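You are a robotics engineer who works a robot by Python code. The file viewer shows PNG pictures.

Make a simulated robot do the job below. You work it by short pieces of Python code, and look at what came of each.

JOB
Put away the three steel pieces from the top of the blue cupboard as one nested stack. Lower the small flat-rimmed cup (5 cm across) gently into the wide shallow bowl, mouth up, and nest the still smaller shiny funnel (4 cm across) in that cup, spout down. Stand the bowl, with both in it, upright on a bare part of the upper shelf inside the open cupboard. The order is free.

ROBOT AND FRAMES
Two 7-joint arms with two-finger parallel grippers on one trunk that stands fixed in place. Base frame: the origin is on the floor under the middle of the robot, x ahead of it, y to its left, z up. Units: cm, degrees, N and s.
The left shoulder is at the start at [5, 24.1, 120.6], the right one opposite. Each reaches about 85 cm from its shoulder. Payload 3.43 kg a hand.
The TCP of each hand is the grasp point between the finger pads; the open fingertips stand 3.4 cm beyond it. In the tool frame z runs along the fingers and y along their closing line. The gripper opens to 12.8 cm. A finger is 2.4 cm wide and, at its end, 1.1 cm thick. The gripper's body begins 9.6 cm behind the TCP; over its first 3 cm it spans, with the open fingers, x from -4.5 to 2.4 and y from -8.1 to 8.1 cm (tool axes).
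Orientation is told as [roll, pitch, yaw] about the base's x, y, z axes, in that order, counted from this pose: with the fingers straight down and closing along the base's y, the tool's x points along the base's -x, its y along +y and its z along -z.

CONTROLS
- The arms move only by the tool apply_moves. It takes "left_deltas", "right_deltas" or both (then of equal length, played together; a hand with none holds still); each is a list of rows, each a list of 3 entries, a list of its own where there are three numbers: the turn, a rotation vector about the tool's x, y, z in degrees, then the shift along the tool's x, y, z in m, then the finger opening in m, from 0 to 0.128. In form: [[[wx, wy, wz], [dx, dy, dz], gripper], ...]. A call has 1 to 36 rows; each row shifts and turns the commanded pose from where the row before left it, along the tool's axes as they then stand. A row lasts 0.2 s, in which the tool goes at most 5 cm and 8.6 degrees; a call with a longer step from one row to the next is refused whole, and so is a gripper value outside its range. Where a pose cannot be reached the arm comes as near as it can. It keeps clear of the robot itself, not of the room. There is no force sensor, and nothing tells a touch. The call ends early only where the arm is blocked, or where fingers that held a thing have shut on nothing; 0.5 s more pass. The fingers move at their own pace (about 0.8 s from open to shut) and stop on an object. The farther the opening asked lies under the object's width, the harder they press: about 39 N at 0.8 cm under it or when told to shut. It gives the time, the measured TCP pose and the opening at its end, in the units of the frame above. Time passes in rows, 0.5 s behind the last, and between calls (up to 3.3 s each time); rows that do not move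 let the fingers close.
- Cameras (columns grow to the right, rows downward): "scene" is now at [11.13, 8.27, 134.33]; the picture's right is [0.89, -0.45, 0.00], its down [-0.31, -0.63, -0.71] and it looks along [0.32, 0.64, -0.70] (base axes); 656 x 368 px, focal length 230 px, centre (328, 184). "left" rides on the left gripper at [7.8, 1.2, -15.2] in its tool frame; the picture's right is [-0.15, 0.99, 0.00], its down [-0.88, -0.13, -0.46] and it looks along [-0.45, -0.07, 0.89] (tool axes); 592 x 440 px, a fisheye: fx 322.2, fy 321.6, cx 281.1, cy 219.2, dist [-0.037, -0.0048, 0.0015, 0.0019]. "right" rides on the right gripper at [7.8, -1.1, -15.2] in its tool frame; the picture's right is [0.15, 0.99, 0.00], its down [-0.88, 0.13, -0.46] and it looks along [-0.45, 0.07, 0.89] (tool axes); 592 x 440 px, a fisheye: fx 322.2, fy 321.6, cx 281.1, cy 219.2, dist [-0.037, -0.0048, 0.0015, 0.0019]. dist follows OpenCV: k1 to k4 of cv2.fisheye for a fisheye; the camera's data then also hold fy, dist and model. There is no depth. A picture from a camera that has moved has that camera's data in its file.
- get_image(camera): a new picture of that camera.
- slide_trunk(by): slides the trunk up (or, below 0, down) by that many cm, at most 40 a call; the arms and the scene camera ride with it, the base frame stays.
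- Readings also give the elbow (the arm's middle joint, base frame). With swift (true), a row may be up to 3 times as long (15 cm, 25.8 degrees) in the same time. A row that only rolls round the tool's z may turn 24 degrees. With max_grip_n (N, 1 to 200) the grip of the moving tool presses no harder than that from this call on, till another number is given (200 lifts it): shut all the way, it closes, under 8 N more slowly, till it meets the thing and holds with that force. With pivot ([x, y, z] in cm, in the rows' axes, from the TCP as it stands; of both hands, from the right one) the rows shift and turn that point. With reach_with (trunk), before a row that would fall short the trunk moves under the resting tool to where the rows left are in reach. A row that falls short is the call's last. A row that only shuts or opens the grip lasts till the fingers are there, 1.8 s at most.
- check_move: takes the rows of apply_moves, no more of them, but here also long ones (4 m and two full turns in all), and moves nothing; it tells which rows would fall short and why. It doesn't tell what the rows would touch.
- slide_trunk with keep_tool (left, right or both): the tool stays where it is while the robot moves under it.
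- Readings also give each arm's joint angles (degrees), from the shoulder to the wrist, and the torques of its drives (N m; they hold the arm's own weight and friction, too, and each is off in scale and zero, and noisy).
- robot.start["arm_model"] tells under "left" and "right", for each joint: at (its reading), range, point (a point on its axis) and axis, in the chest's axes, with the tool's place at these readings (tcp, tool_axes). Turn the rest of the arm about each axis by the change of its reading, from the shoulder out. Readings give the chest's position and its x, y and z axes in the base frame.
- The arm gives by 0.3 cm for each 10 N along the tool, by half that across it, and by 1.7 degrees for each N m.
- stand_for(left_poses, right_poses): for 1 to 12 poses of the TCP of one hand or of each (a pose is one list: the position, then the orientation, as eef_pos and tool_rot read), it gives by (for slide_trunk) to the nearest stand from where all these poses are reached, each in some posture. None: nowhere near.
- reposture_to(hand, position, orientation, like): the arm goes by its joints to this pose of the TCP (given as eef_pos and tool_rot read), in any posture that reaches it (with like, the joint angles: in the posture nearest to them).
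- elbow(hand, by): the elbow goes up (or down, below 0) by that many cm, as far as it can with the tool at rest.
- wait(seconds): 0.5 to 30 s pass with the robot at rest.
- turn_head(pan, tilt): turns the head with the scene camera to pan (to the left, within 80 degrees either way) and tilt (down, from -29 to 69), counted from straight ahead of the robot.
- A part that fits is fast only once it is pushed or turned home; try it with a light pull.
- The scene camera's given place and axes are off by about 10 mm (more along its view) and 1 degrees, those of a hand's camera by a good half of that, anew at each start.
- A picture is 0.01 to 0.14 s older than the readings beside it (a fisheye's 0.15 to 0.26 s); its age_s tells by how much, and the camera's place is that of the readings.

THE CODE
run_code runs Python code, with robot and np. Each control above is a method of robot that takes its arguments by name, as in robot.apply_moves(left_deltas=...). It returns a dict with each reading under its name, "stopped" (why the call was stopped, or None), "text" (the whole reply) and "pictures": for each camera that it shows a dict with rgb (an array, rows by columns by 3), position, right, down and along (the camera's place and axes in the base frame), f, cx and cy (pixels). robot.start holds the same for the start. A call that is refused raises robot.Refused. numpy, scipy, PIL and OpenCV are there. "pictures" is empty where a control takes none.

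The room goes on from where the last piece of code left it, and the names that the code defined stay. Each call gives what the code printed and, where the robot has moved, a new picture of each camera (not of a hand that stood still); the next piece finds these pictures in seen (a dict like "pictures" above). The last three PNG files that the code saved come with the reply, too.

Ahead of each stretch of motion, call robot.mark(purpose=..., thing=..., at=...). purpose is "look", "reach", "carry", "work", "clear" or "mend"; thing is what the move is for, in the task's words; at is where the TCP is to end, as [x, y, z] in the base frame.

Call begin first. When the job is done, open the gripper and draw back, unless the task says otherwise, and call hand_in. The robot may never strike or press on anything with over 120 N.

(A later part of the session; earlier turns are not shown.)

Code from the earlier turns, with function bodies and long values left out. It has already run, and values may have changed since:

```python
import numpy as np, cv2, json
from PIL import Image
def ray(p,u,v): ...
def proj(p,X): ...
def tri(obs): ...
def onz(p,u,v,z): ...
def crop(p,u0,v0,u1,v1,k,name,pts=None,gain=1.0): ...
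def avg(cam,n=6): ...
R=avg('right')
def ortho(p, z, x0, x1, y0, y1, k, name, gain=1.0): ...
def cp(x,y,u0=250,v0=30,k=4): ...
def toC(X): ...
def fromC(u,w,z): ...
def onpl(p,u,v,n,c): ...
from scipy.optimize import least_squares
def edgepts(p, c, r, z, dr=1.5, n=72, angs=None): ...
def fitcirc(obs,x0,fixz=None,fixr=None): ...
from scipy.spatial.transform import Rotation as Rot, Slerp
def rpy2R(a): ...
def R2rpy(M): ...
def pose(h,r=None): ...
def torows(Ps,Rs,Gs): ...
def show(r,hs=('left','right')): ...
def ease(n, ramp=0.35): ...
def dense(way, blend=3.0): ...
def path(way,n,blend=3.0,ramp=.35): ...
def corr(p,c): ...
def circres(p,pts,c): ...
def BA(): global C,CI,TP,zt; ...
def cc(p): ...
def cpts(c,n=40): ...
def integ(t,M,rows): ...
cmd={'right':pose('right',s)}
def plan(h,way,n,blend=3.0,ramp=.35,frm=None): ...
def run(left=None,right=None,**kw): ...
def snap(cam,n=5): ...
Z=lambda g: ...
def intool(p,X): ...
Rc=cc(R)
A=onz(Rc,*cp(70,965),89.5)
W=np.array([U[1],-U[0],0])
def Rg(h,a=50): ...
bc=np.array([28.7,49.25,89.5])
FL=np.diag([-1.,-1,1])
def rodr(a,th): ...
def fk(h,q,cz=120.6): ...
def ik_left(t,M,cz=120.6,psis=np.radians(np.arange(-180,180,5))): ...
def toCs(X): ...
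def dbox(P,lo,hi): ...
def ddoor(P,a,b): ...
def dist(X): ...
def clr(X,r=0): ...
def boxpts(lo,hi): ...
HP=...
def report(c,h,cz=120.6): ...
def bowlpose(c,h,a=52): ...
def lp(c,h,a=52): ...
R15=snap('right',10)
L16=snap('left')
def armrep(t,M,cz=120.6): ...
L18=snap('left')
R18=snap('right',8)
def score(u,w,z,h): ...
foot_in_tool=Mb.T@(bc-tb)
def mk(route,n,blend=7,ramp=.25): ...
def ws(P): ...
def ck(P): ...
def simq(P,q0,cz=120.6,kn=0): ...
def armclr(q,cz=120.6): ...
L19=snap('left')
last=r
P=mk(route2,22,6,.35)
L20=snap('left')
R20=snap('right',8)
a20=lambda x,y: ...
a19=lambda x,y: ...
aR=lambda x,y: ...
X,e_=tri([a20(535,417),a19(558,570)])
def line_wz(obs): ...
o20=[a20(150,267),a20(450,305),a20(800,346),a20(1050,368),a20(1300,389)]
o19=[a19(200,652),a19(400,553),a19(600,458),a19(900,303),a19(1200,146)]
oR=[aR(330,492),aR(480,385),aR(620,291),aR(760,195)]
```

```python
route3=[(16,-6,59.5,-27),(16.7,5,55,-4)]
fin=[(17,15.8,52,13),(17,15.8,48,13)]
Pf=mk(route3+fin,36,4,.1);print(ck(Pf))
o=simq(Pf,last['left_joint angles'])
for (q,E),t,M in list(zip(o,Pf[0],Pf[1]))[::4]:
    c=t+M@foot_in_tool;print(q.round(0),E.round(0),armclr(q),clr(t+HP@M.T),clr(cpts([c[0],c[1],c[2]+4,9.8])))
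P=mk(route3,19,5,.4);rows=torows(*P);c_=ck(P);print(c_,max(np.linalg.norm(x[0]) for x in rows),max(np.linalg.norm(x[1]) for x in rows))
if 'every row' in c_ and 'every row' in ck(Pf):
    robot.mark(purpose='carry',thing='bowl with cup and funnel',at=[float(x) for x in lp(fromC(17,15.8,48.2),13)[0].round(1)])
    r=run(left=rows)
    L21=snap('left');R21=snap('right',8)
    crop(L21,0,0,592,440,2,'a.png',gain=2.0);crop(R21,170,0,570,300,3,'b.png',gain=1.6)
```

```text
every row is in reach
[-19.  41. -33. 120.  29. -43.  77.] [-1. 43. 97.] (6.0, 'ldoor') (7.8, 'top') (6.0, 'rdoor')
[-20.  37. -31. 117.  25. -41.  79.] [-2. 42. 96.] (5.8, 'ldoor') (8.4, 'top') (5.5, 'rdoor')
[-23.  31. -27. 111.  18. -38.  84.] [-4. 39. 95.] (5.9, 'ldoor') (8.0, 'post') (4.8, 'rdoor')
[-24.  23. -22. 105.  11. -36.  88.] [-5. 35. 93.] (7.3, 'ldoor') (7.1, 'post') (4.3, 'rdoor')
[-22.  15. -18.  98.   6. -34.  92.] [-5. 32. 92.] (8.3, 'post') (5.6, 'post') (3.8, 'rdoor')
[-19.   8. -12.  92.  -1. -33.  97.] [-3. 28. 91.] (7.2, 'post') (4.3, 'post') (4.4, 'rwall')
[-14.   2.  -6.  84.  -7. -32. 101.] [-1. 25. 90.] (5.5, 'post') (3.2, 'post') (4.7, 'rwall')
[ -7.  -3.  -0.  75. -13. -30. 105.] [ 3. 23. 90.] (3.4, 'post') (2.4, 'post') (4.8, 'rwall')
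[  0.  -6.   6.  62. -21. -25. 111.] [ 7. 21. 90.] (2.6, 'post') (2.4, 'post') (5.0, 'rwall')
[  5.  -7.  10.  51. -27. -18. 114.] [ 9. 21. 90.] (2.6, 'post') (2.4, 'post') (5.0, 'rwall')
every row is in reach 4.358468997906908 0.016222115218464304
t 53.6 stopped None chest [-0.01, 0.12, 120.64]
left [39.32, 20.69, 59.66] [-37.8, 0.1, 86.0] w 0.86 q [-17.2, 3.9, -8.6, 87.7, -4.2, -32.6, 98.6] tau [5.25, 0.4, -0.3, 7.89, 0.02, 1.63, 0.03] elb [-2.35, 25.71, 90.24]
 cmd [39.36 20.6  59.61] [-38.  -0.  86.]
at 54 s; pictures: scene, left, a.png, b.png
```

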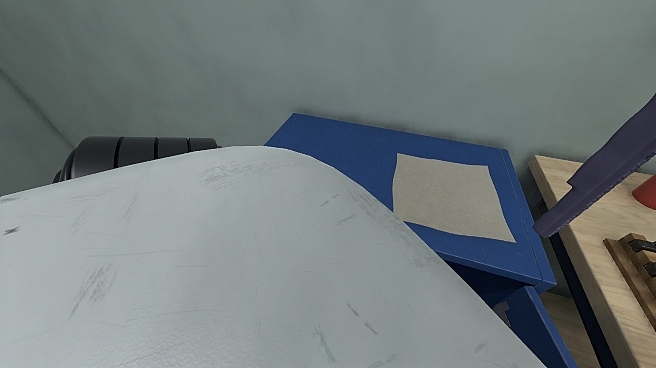

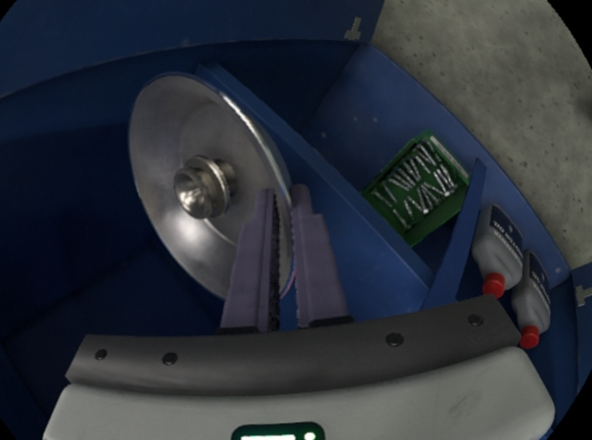

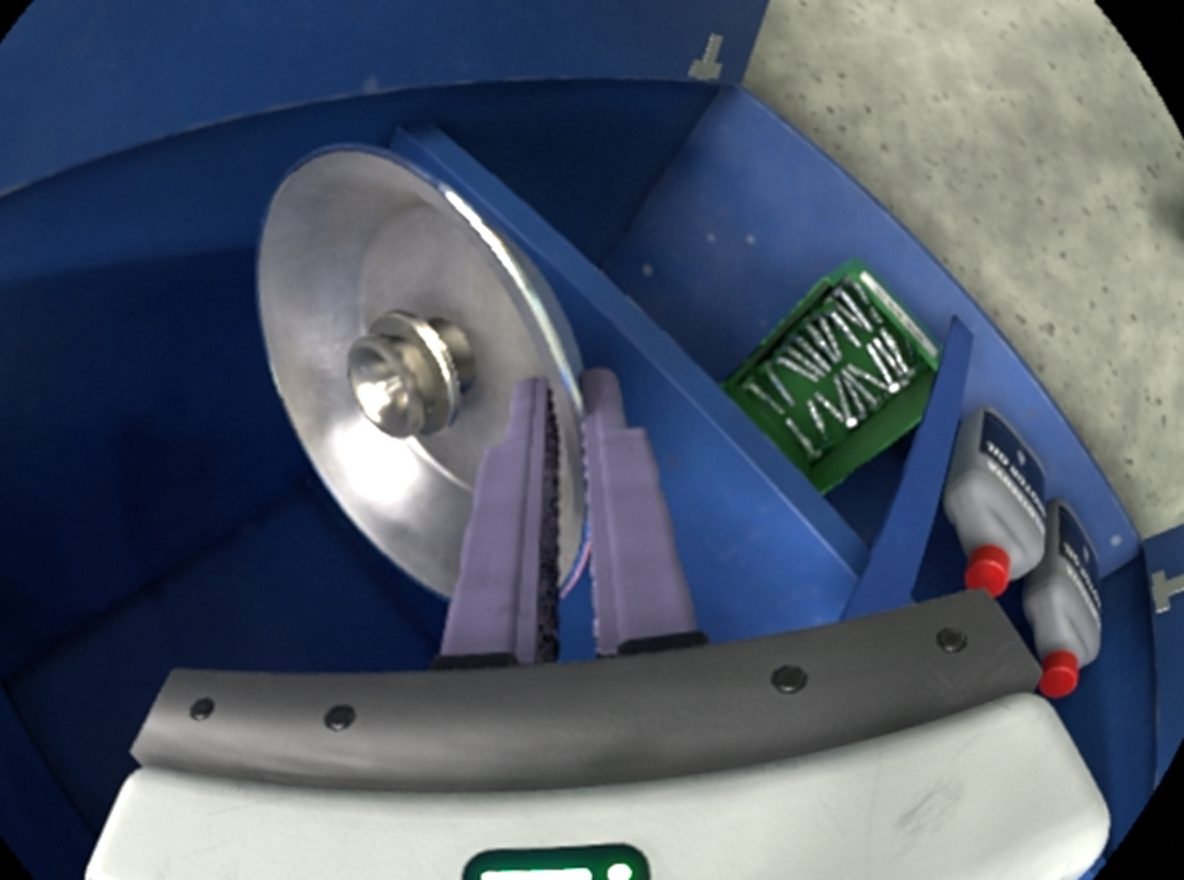

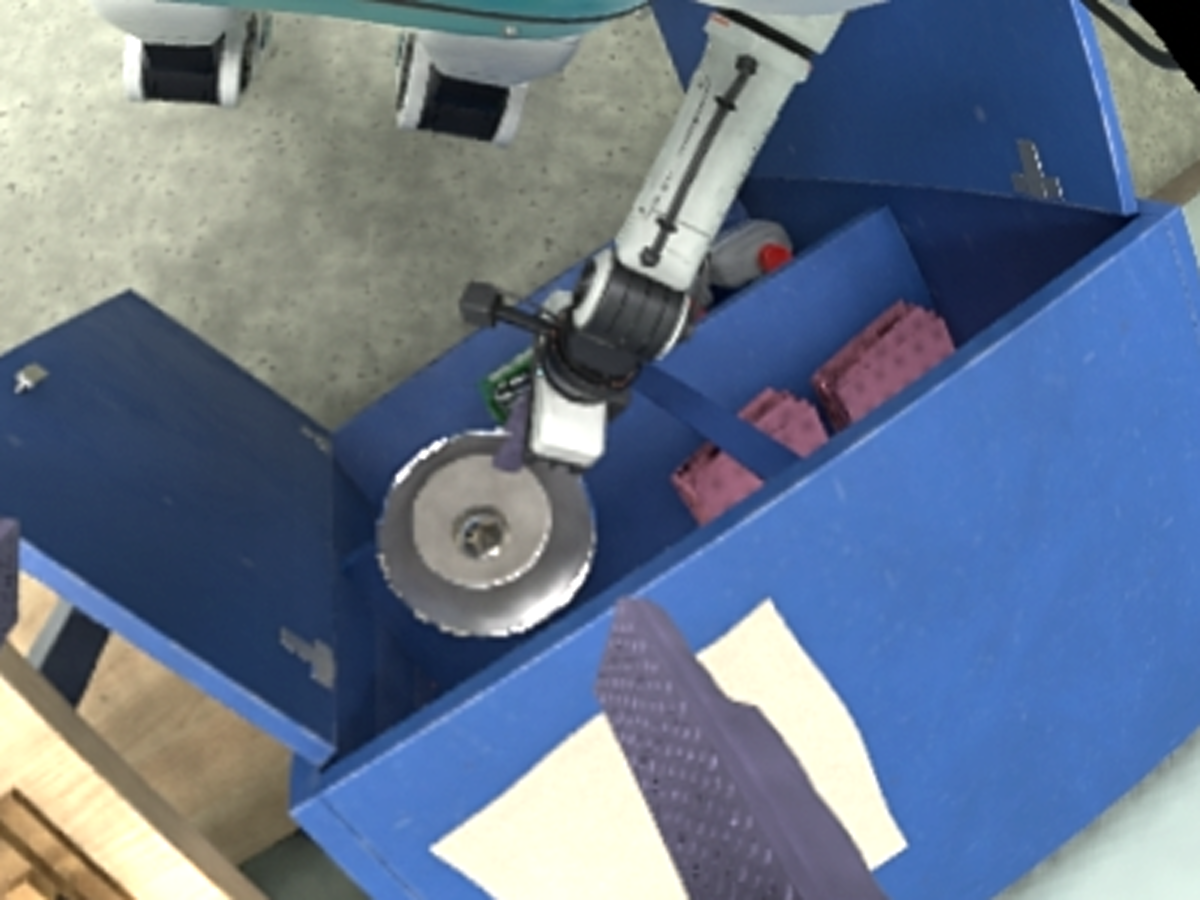

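```python
o21=[(cc(L21),x/2-.25,y/2-.25) for x,y in[(399,127),(600,311),(700,412),(800,517),(855,578)]]
print(line_wz(o20+o19+oR+o21));print(line_wz(o19+oR+o21)[0],line_wz(o20+o21)[0])
print('shelf FR',toC(onz(*o21[0],48.2)),'back corner',toC(onz(cc(L21),155,241,48.2)))
# rim in 3D from both hand cameras at the lift
def circ3(x,n=361):
    a=np.linspace(0,2*np.pi,n);return (np.c_[9.75*np.cos(a),9.75*np.sin(a),0*a])@Rot.from_rotvec([x[3],x[4],0],degrees=True).as_matrix().T+x[:3]
def res3(p,pts,x):
    uv=proj(p,circ3(x));pts=np.array(pts);i=np.argmin(((pts[:,None]-uv[None,:-1])**2).sum(2),1)
    t=uv[i+1]-uv[i];t/=np.linalg.norm(t,axis=1)[:,None];e=pts-uv[i];return t[:,0]*e[:,1]-t[:,1]*e[:,0]
for nm,pl,pr,z,dy in(('rest',L16,R15,93.72,0),('lifted',L18,R18,98.2,.3)):
    e1=edgepts(cc(pl),bc,9.75,z,dr=1.2);e2=edgepts(cc(pr),bc+[0,dy,0],9.75,z,dr=1.5)
    x=least_squares(lambda x:np.r_[res3(cc(pl),e1,x),res3(cc(pr),e2,x)],[*bc[:2],z,0,0],loss='soft_l1',f_scale=.5)
    print(nm,len(e1),len(e2),x.x.round(2),np.std(x.fun).round(2),'tcp z',pl['tcp'][2])
for u,w,h in[(17,15.8,18),(16.3,15.8,18),(16.3,15.5,15),(16.3,15.8,22)]:
    Pf=mk([(u,w,52,h),(u,w,47.7,h)],20,3,.3);o=simq(Pf,last['left_joint angles'])
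    print(u,w,h,ck(Pf),min(armclr(q) for q,E in o),min(clr(t+HP@M.T) for t,M in zip(Pf[0],Pf[1])),o[-1][0].round(0))
crop(L21,0,0,592,440,2,'a.png',proj(cc(L21),cpts([*fromC(16.3,15.8,48.2),9.8],80)),gain=4.0)
```

```text
(array([ 2.54, 48.57]), array([ 0.19,  0.17,  0.12,  0.18,  0.18,  0.15,  0.04, -0.21, -0.17, -0.13,  0.  ,  0.13,  0.09,  0.13, -0.1 , -0.16, -0.22, -0.2 , -0.2 ]))
[ 2.49 48.87] [-1.94 54.73]
shelf FR [ 2.97  2.95 48.2 ] back corner [ 2.95 42.99 48.2 ]
rest 45 70 [28.7  49.12 93.84 -0.28  0.45] 1.07 tcp z 94.3
lifted 28 68 [28.3  49.86 98.09 -0.23  0.52] 0.42 tcp z 98.86
17 15.8 18 every row is in reach (4.5, 'post') (3.4, 'post') [  7. -12.  18.  48. -43. -17. 124.]
16.3 15.8 18 every row is in reach (4.8, 'post') (3.6, 'post') [  9. -12.  19.  46. -46. -17. 126.]
16.3 15.5 15 every row is in reach (4.0, 'post') (3.3, 'post') [  7. -10.  15.  48. -36. -17. 119.]
16.3 15.8 22 every row is in reach (5.7, 'post') (3.7, 'post') [ 11. -15.  23.  44. -60. -17. 139.]
at 54 s; pictures: scene, a.png
```

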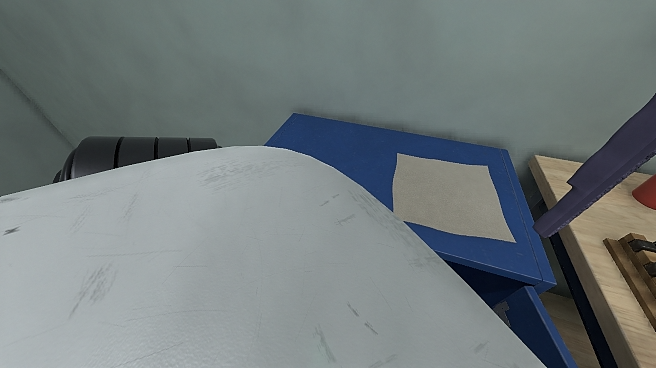

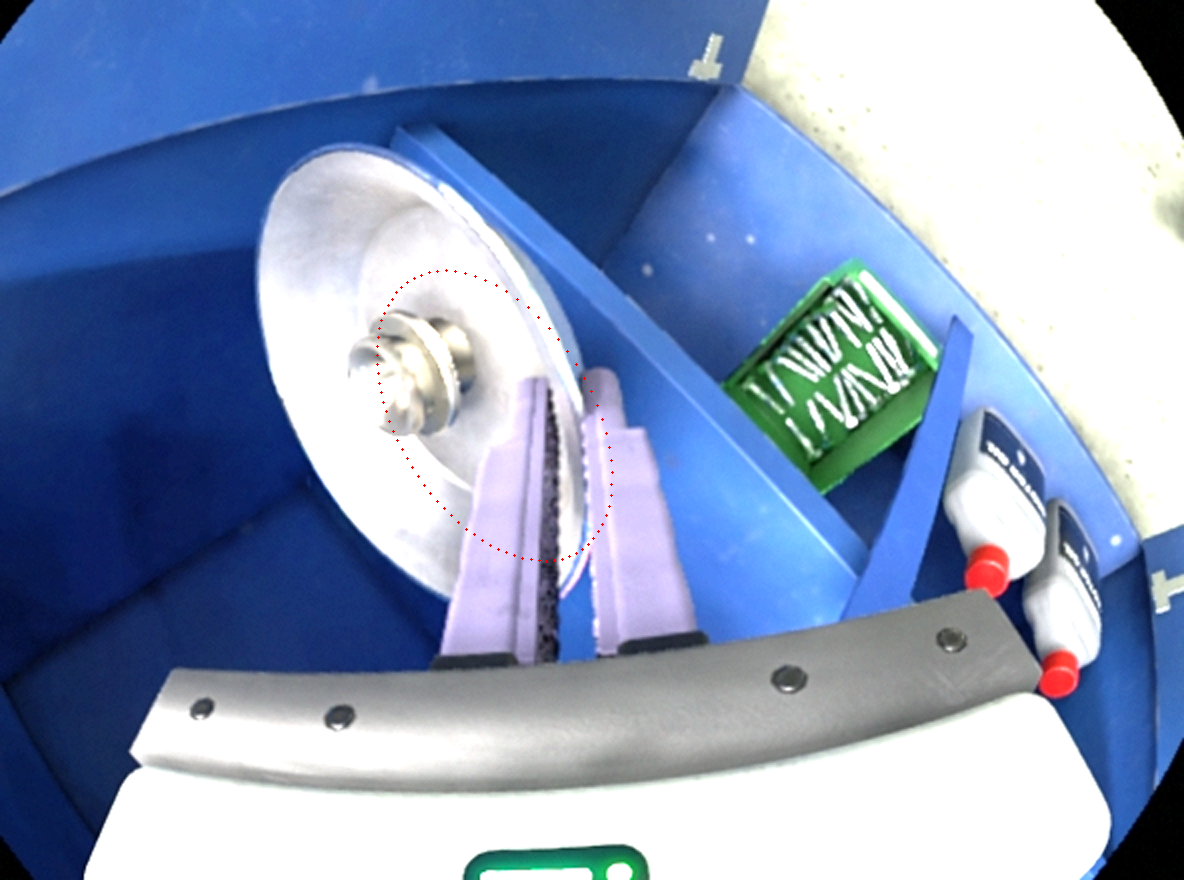

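```python
P=mk([(16.7,15.8,54,18),(16.7,15.8,50.2,18)],14,2.5,.45);print(ck(P))
r=run(left=torows(*P))
L22=snap('left');R22=snap('right',8)
crop(L22,0,0,592,440,2,'a.png',gain=2.5);crop(R22,250,80,450,260,5,'b.png',gain=2)
```

```text
every row is in reach
t 57.3 stopped None chest [-0.01, 0.11, 120.7]
left [47.56, 24.59, 55.17] [-37.9, 0.0, 108.1] w 0.86 q [2.6, -3.1, -3.1, 58.8, -32.8, -29.1, 134.6] tau [8.41, -0.16, -0.95, 7.14, -0.48, 1.13, 0.0] elb [8.26, 22.22, 89.69]
 cmd [47.47 24.46 54.81] [-38.   0. 108.]
at 57 s; pictures: scene, left, a.png, b.png
```

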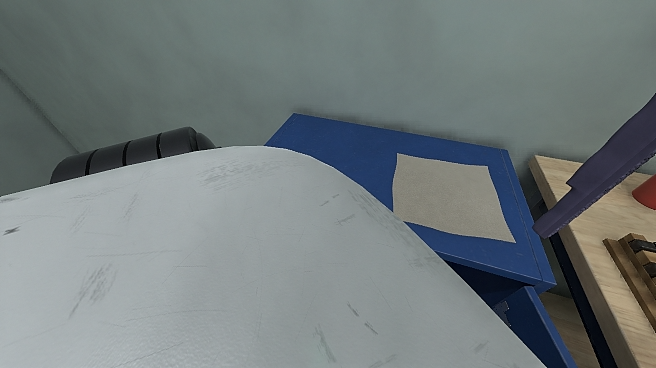

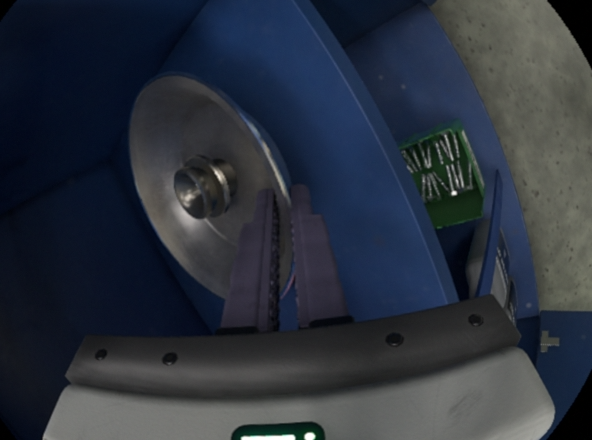

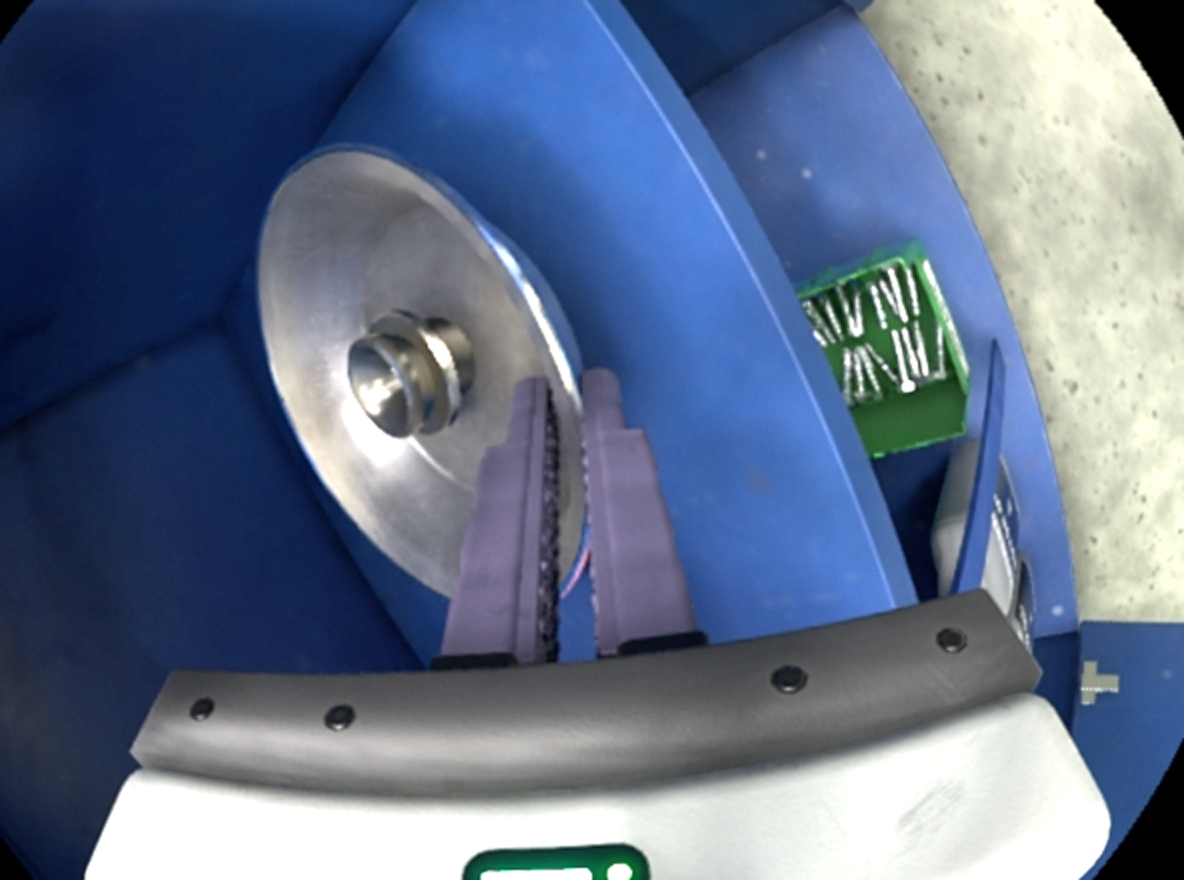

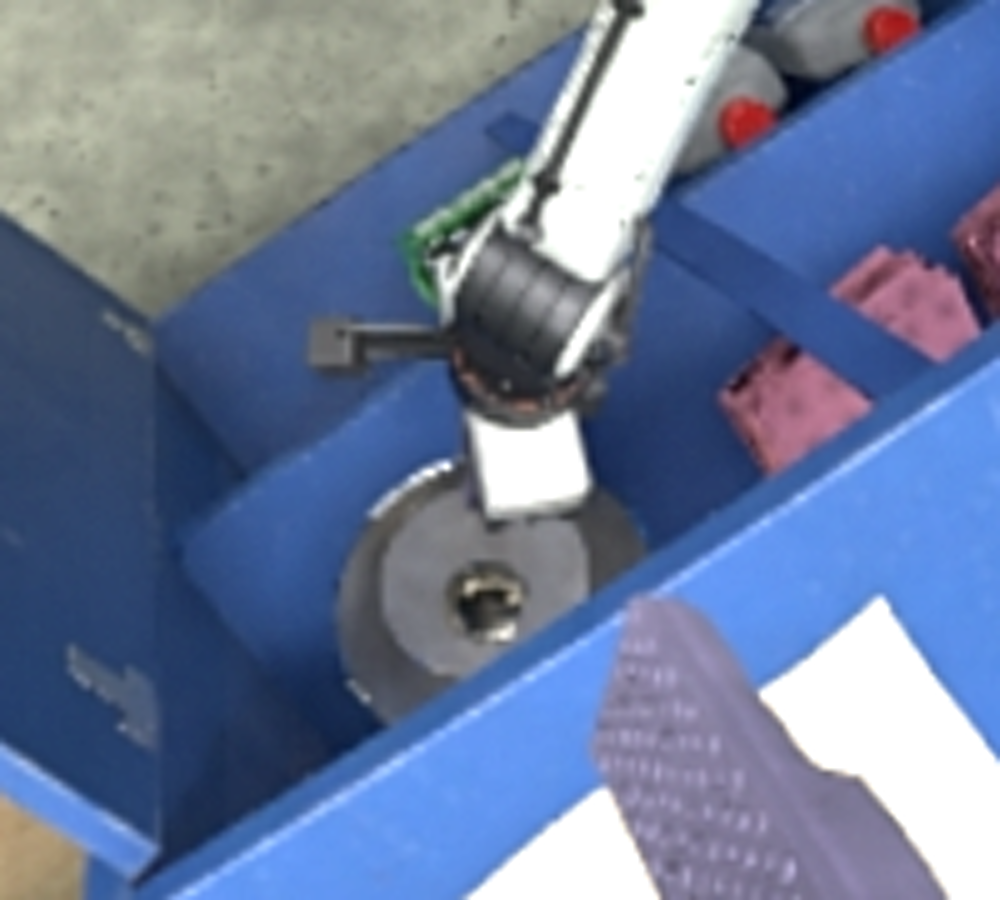

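```python
o22=[(cc(L22),x/2-.25,y/2-.25) for x,y in[(590,8),(650,95),(722,212),(800,365),(850,482),(890,600)]]
print(line_wz(o22+o21)[0],line_wz(o22+o20)[0],line_wz(o22+o21+o20+o19+oR))
st22=(cc(L22),379.5,240.5);st21=(cc(L21),335.5,230.5)
for ob in([st22,a20(535,417)],[st22,st21],[st22,st21,a20(535,417),a19(558,570),aR(682,350)]):
    X,e_=tri(ob);print(toC(X),e_)
def down(d,n):
    t,M=cmd['left'];return run(left=plan('left',[(t-[0,0,d],M,0)],n,ramp=.5))
r=down(1.2,5)
L23=snap('left')
crop(L23,100,50,420,330,3,'a.png',gain=2.5)
```

```text
[ 3.18 48.03] [ 4.31 45.74] (array([ 2.6 , 48.64]), array([-0.27, -0.25, -0.2 , -0.21, -0.23, -0.35, -0.01, -0.08, -0.13, -0.12, -0.11,  0.28,  0.26,  0.21,  0.27,  0.27,  0.22,  0.11, -0.14, -0.1 , -0.06,  0.08,  0.21,  0.17,  0.21]))
[26.05  6.17 48.3 ] [0.2, 0.2]
[26.04  6.28 48.44] [0.04, 0.04]
[26.    5.85 48.7 ] [0.25, 0.11, 0.24, 0.15, 0.25]
left max step 0.46 cm 0.0 deg
t 58.5 stopped None chest [-0.01, 0.12, 120.71]
left [47.5, 24.46, 53.83] [-37.9, 0.0, 108.1] w 0.86 q [4.3, -2.8, -3.8, 53.9, -36.2, -26.8, 139.3] tau [8.78, -0.15, -0.81, 7.39, -0.43, 1.06, 0.01] elb [9.63, 22.54, 90.03]
 cmd [47.47 24.46 53.61] [-38.   0. 108.]
at 59 s; pictures: scene, left, a.png
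```

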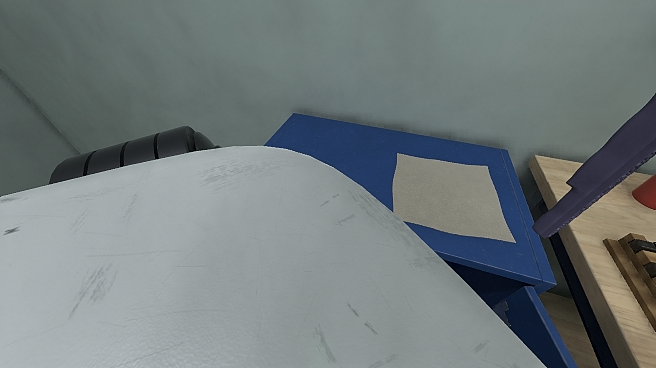

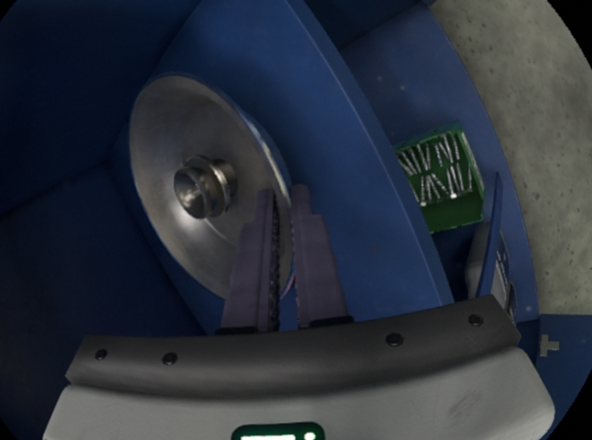

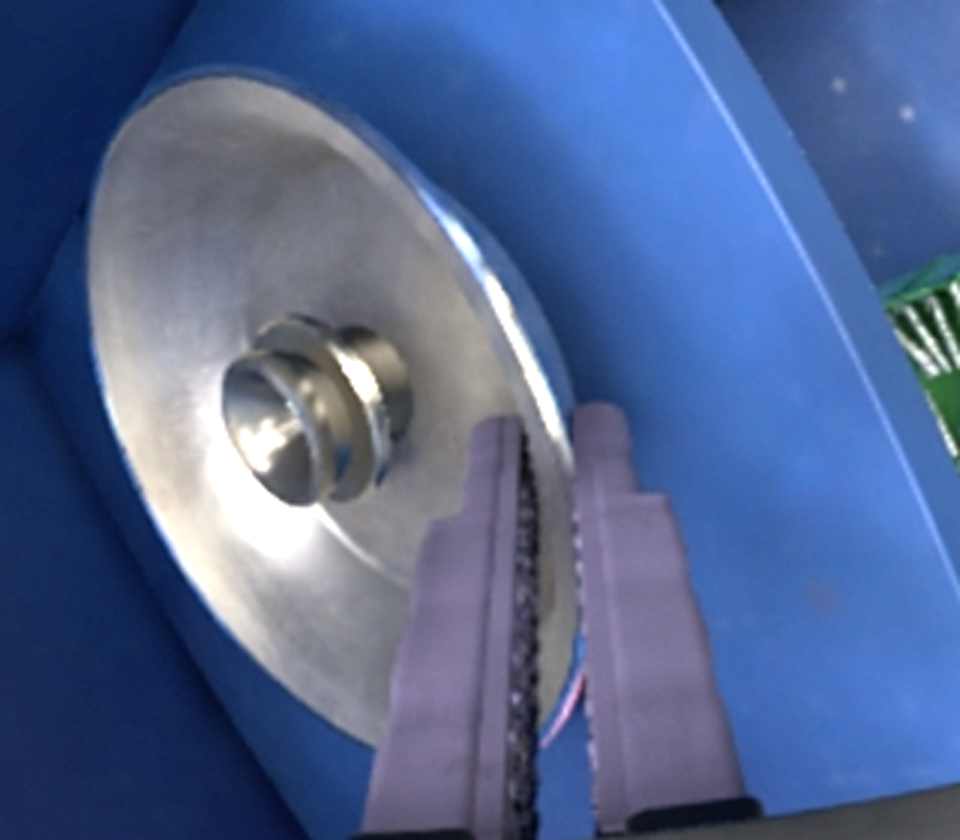

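```python
r=down(0.55,3)
```

```text
left max step 0.33 cm 0.0 deg
t 59.4 stopped None chest [-0.01, 0.11, 120.69]
left [47.54, 24.5, 53.19] [-37.9, 0.0, 108.1] w 0.86 q [5.3, -3.2, -3.1, 51.3, -38.1, -25.3, 140.7] tau [9.35, -1.03, -0.78, 7.16, -0.5, 1.09, 0.05] elb [9.83, 22.45, 90.12]
 cmd [47.47 24.46 53.06] [-38.   0. 108.]
at 59 s; pictures: scene, left
```

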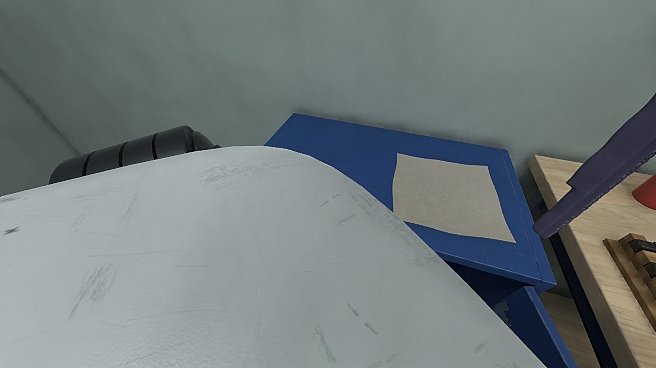

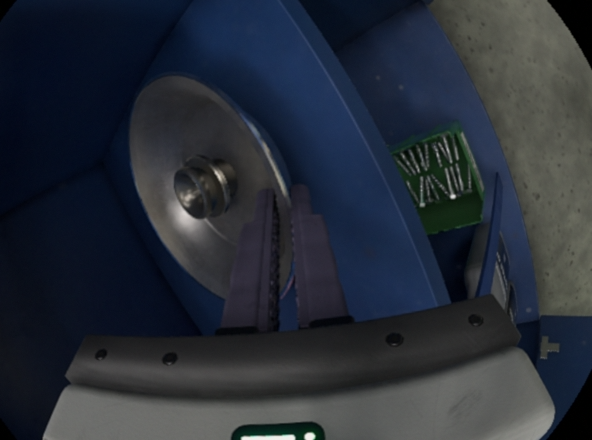

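```python
for i in range(3):
    r=down(0.4,2)
    if r['left_joint torques'][5]<0.75 or r['stopped']: break
L24=snap('left');R24=snap('right',8)
crop(L24,100,50,420,330,3,'a.png',gain=2.5);crop(R24,250,80,450,260,5,'b.png',gain=2)
```

```text
left max step 0.2 cm 0.0 deg
t 60.2 stopped None chest [-0.01, 0.12, 120.69]
left [47.57, 24.52, 52.68] [-37.9, 0.0, 108.1] w 0.86 q [5.9, -3.4, -2.5, 49.4, -39.8, -24.1, 142.0] tau [9.32, -1.2, -0.79, 6.96, -0.5, 1.08, 0.08] elb [10.32, 22.01, 90.18]
 cmd [47.47 24.46 52.66] [-38.   0. 108.]
left max step 0.2 cm 0.0 deg
t 60.9 stopped None chest [-0.03, 0.1, 120.7]
left [47.54, 24.46, 52.55] [-38.5, -0.3, 108.0] w 0.86 q [6.3, -3.9, -1.6, 48.0, -43.1, -23.0, 144.2] tau [8.47, -1.27, -1.19, 5.58, -0.09, 0.64, 0.1] elb [10.47, 21.85, 90.14]
 cmd [47.47 24.46 52.26] [-38.   0. 108.]
at 61 s; pictures: scene, left, a.png, b.png
```

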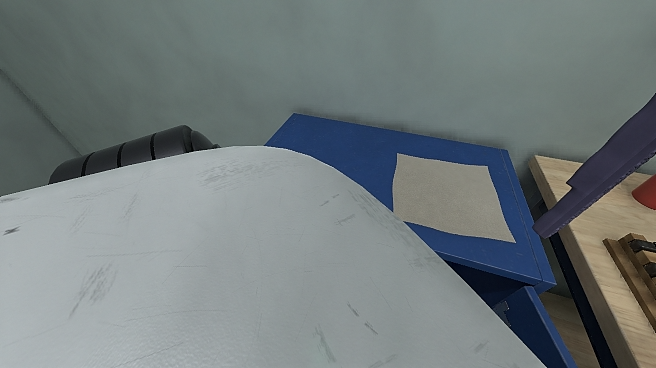

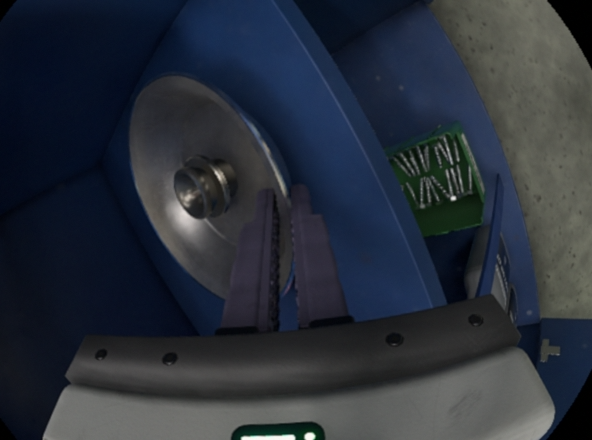

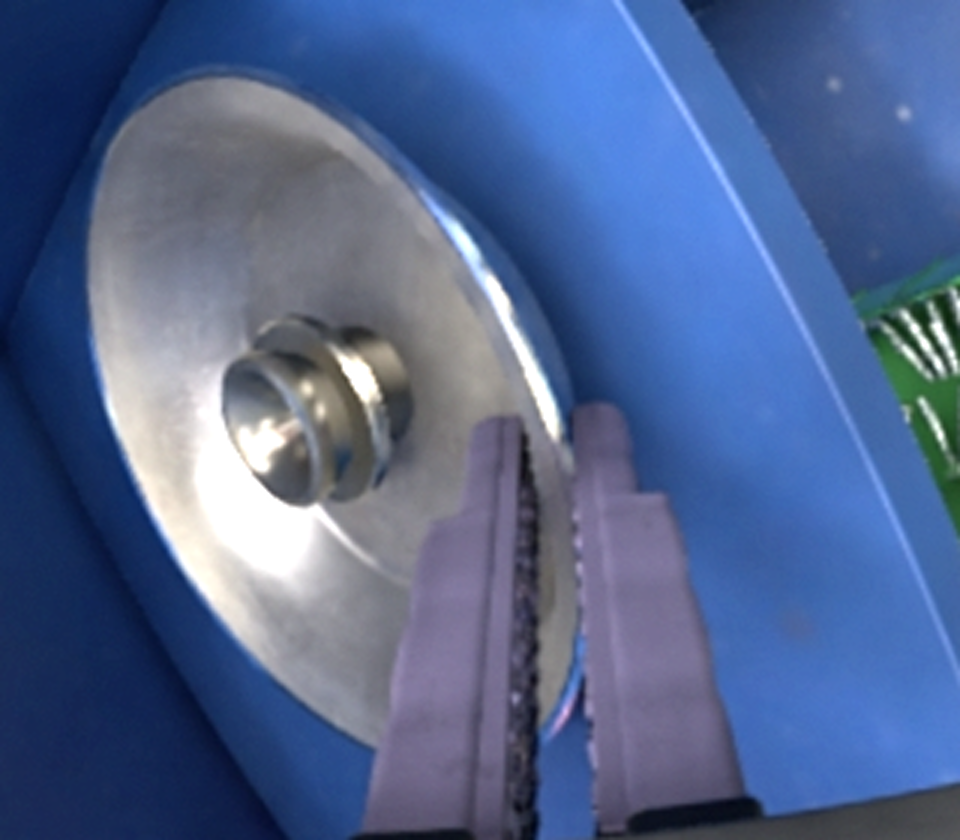

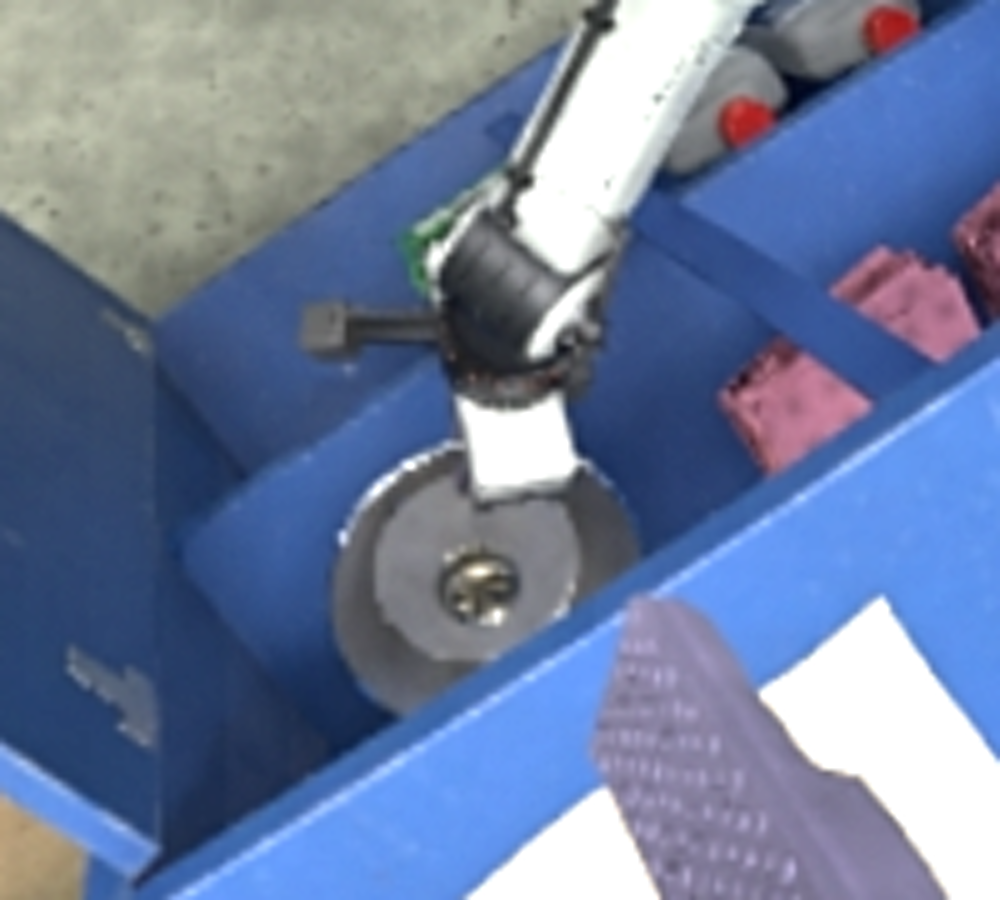

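```python
tE=fromC(22,-10,64)
robot.mark(purpose='clear',thing='bowl with cup and funnel',at=[float(x) for x in tE.round(1)])
r=run(left=[Z(1.4),Z(2.0),Z(2.6)])
L25=snap('left')
crop(L25,100,50,420,330,3,'a.png',gain=2.5)
t,M=cmd['left']
wayE=[(t-6.5*M[:,2],M,2.6),(t-6.5*M[:,2]+(tE-t+6.5*M[:,2])*.25,M,2.6),(tE,M,12.8)]
Pe=path([(t,M,2.6)]+wayE,15,2.5,.45);print(ck(Pe))
o=simq(Pe,last['left_joint angles']);c=t+M@foot_in_tool
wall=np.concatenate([cpts([*c[:2],c[2]+.1+4.05*k,6.45+3.2*k],200) for k in np.linspace(0,1,12)])
for (q,E),t_,M_,g in zip(o,*Pe):
    F=np.r_[boxpts([-1.2,g/2,0],[1.2,g/2+1.1,3.4]),boxpts([-1.2,-g/2-1.1,0],[1.2,-g/2,3.4])]@M_.T+t_
    print(toC(t_).round(1),round(g,1),q.round(0),armclr(q),clr(t_+HP@M_.T),np.linalg.norm(F[:,None]-wall,axis=2).min().round(1))
```

```text
t 63.4 stopped None chest [-0.04, 0.1, 120.69]
left [47.62, 24.59, 52.33] [-38.1, 0.1, 108.0] w 2.52 q [6.7, -3.7, -1.6, 47.4, -42.2, -22.7, 143.8] tau [7.67, -1.38, -0.89, 4.93, -0.18, 0.45, 0.04] elb [10.63, 22.48, 89.89]
 cmd [47.47 24.46 52.26] [-38.   0. 108.]
left hand would fall short: row 13 (row 13: the arm would meet the robot's body; short by 0.7 cm and 0.0 degrees; the last pose is in reach with the trunk moved by -5.0 c
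[21.2  6.9 52.3] 2.6 [  7.  -4.  -2.  47. -43. -23. 144.] (4.7, 'post') (4.7, 'post') 1.3
[21.2  6.9 52.3] 2.6 [  7.  -4.  -2.  47. -42. -23. 144.] (4.7, 'post') (4.7, 'post') 1.3
[21.3  6.7 52.6] 2.6 [  6.  -4.  -2.  49. -41. -23. 143.] (4.8, 'post') (4.7, 'post') 1.3
[21.5  6.3 53.2] 2.6 [  4.  -4.  -3.  53. -39. -25. 141.] (5.1, 'post') (4.7, 'post') 1.3
[21.9  5.5 54.2] 2.6 [  1.  -3.  -4.  59. -36. -28. 138.] (5.4, 'post') (4.7, 'post') 1.3
[22.4  4.5 55.8] 2.6 [ -3.  -3.  -5.  66. -33. -31. 135.] (5.9, 'post') (4.7, 'post') 2.1
[22.9  3.  57.5] 2.6 [ -7.  -4.  -6.  74. -32. -35. 134.] (6.9, 'post') (4.9, 'post') 4.1
[22.8  0.8 58.7] 2.7 [-11.  -5.  -7.  79. -34. -37. 133.] (8.9, 'post') (6.0, 'post') 6.1
[22.6 -1.6 59.8] 4.2 [-14.  -7.  -8.  83. -37. -39. 134.] (11.1, 'post') (7.2, 'post') 8.2
[22.5 -3.9 61. ] 6.6 [-17. -10.  -9.  87. -39. -40. 134.] (13.4, 'post') (8.4, 'post') 10.4
[22.3 -6.  62. ] 8.7 [-20. -12. -11.  90. -42. -41. 135.] (15.4, 'post') (9.5, 'post') 12.5
[22.2 -7.7 62.9] 10.5 [-23. -13. -12.  93. -45. -42. 135.] (16.9, 'top') (10.5, 'post') 14.2
[22.1 -9.  63.5] 11.8 [-24. -14. -13.  94. -47. -43. 135.] (17.9, 'top') (11.2, 'post') 15.5
[22.  -9.7 63.8] 12.5 [-25. -15. -14.  95. -48. -43. 136.] (18.5, 'top') (11.7, 'post') 16.2
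[ 22. -10.  64.] 12.8 [-26. -15. -14.  95. -48. -43. 136.] (18.8, 'top') (11.9, 'post') 16.4
[ 22. -10.  64.] 12.8 [-26. -15. -14.  95. -48. -43. 136.] (18.8, 'top') (11.9, 'post') 16.5
at 63 s; pictures: scene, left, a.png
```

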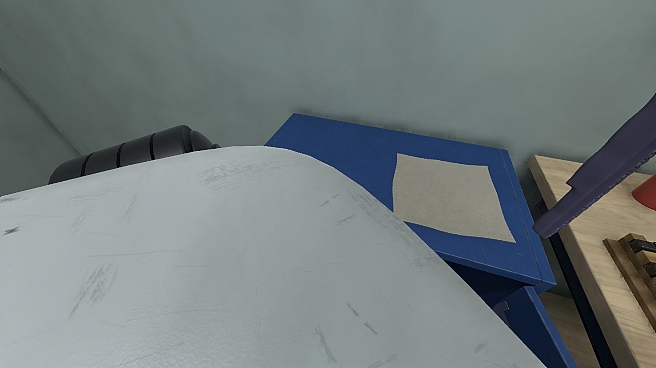

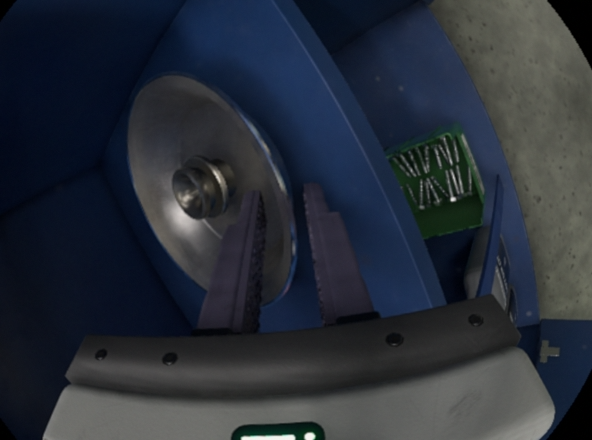

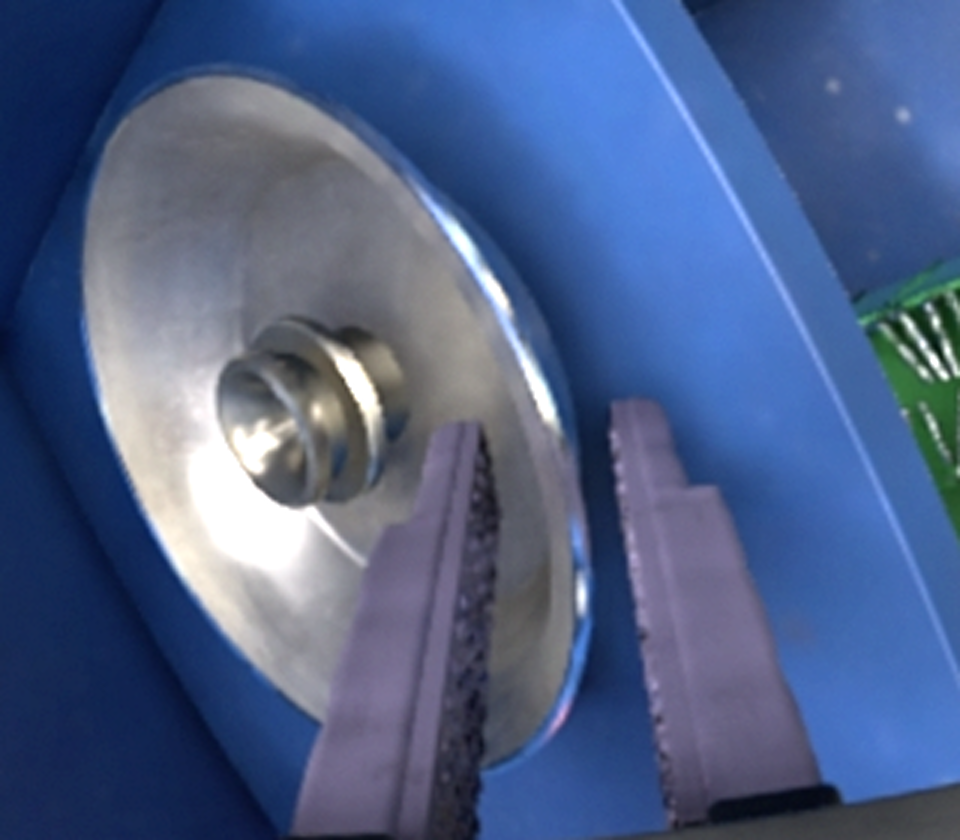

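```python
tE=fromC(25.5,-7,66);ME=Rg(-2,52)@FL
p1=t-6.5*M[:,2]
wayE=[(p1,M,2.6),(p1+(tE-p1)*.25,M,2.6),(tE,ME,12.8)]
Pe=path([(t,M,2.6)]+wayE,15,2.5,.45);c_=ck(Pe);print(c_)
o=simq(Pe,last['left_joint angles'])
a_=min(armclr(q) for q,E in o);h_=min(clr(t_+HP@M_.T) for t_,M_ in zip(Pe[0],Pe[1]));print(a_,h_,o[-1])
if 'every row' in c_ and a_[0]>3 and h_[0]>3:
    robot.mark(purpose='clear',thing='bowl with cup and funnel',at=[float(x) for x in tE.round(1)])
    r=run(left=torows(*Pe))
    L26=snap('left',10);R26=snap('right',10)
    crop(L26,120,60,360,300,4,'a.png',gain=2.5);crop(R26,100,0,592,340,2,'b.png',gain=1.6)
    d=np.abs(R26['rgb'].astype(float)/R26['rgb'].mean()-R['rgb'].astype(float)/R['rgb'].mean())*200
    Image.fromarray(np.clip(d,0,255).astype(np.uint8)).resize((1184,880)).save('c.png')
```

```text
every row is in reach
(4.7, 'post') (4.7, 'post') (array([-26.83582577,   8.93783935, -18.28243245, 107.08098978, -16.96965486, -43.53612721, 116.7076936 ]), array([-7.17995787, 28.30560815, 92.33012955]))
t 66.5 stopped None chest [0.05, 0.04, 120.4]
left [34.71, 17.68, 66.05] [-38.0, -0.2, 88.1] w 12.79 q [-25.3, 13.2, -22.0, 107.6, -18.1, -45.5, 122.7] tau [1.19, 0.88, -0.09, 6.5, -0.12, 0.56, -0.01] elb [-6.36, 30.64, 92.14]
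 cmd [34.57 17.66 66.  ] [-38.  -0.  88.]
at 67 s; pictures: scene, left, a.png, b.png, c.png
```

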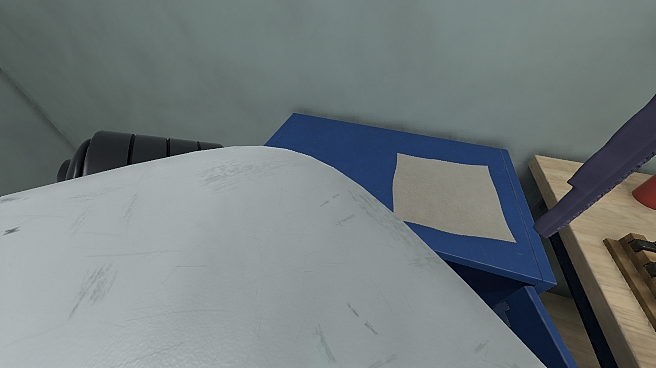

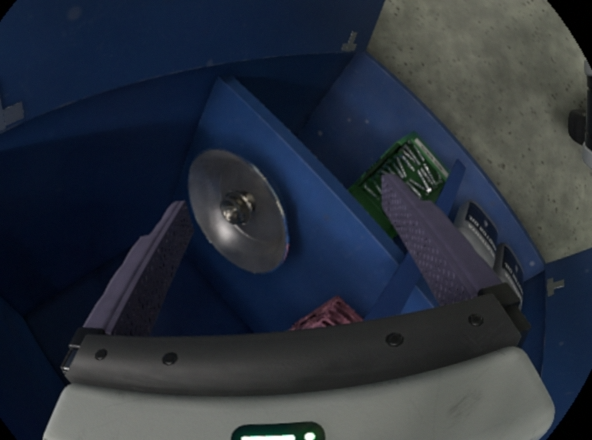

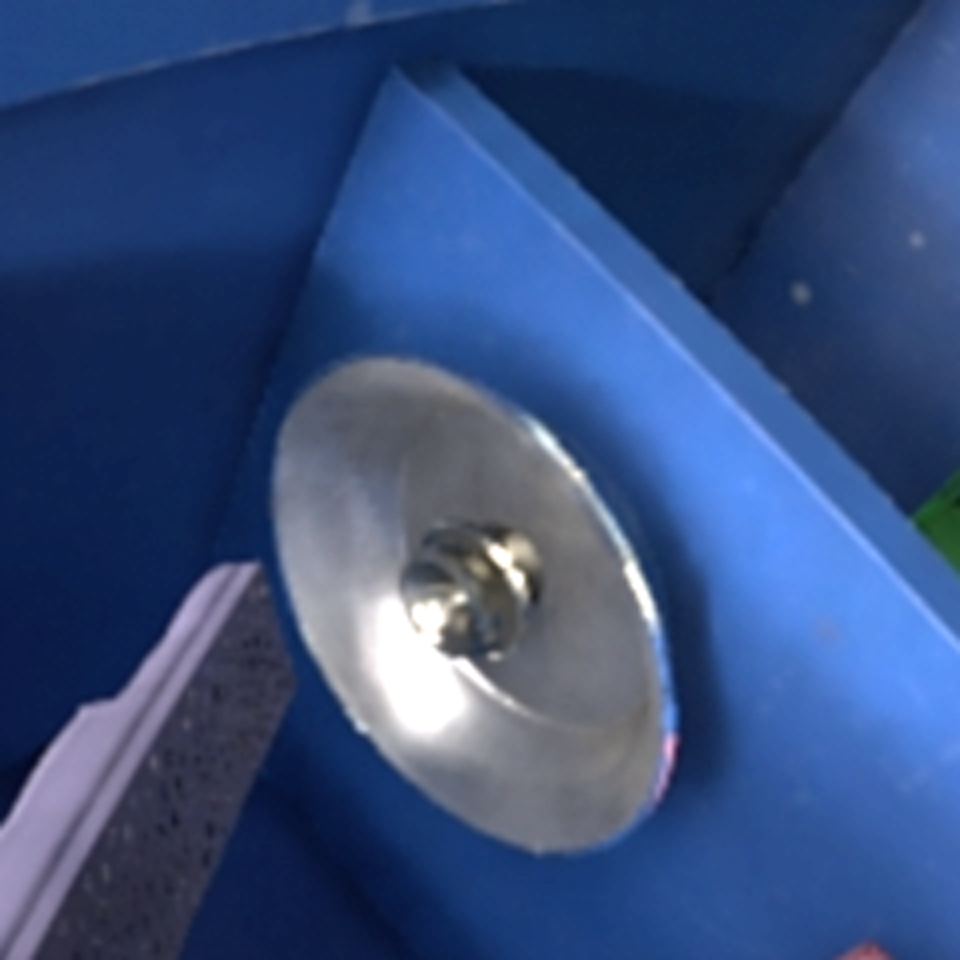

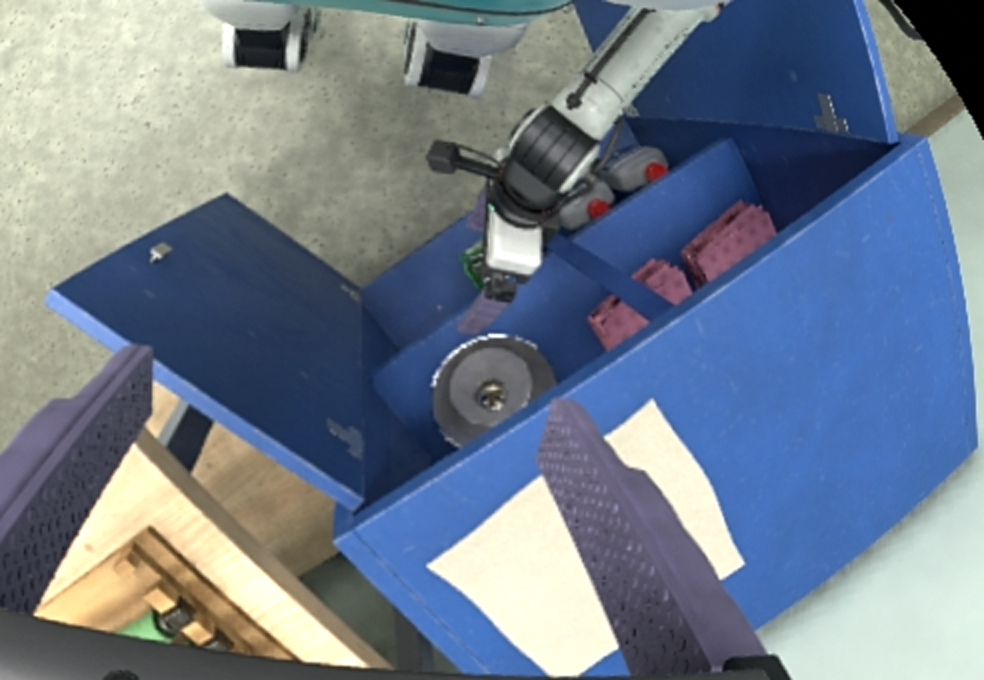

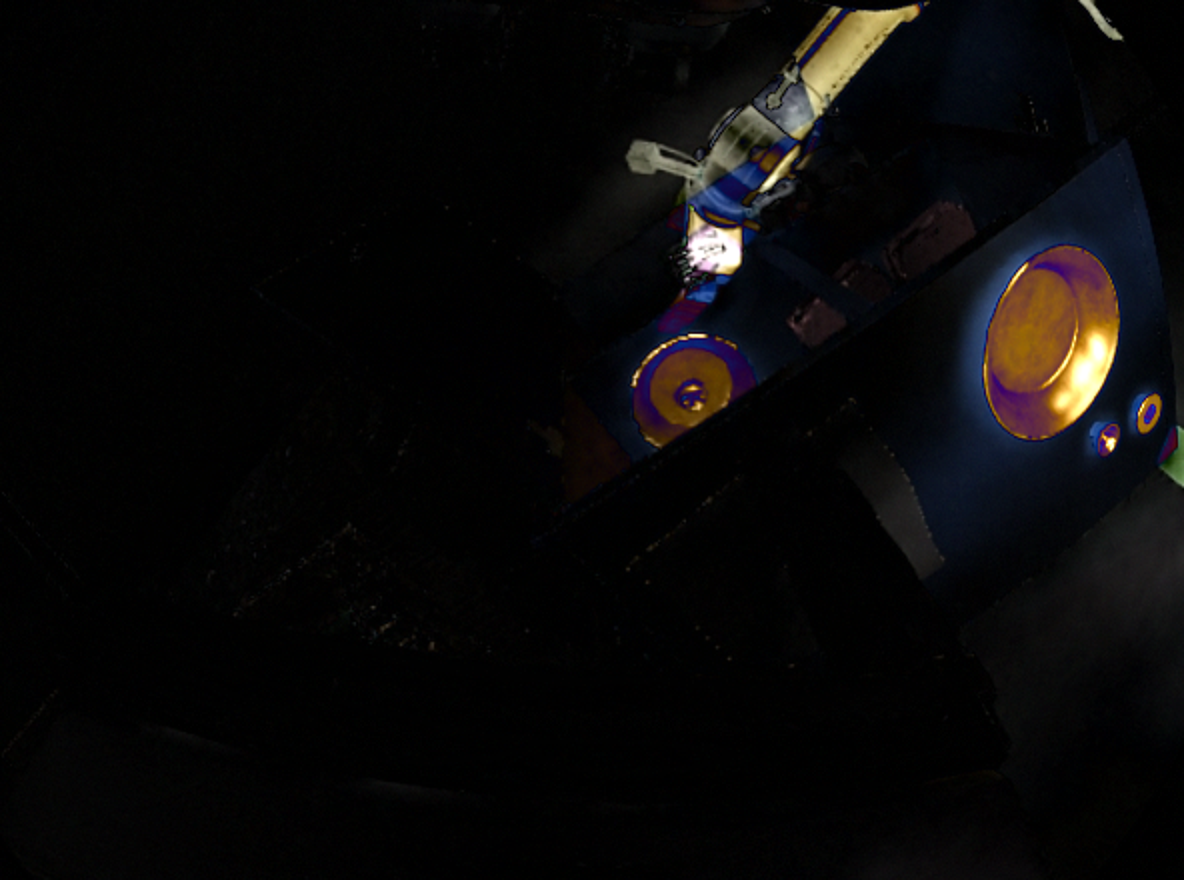

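Request:
hand_in()

```text
Handed in.
```

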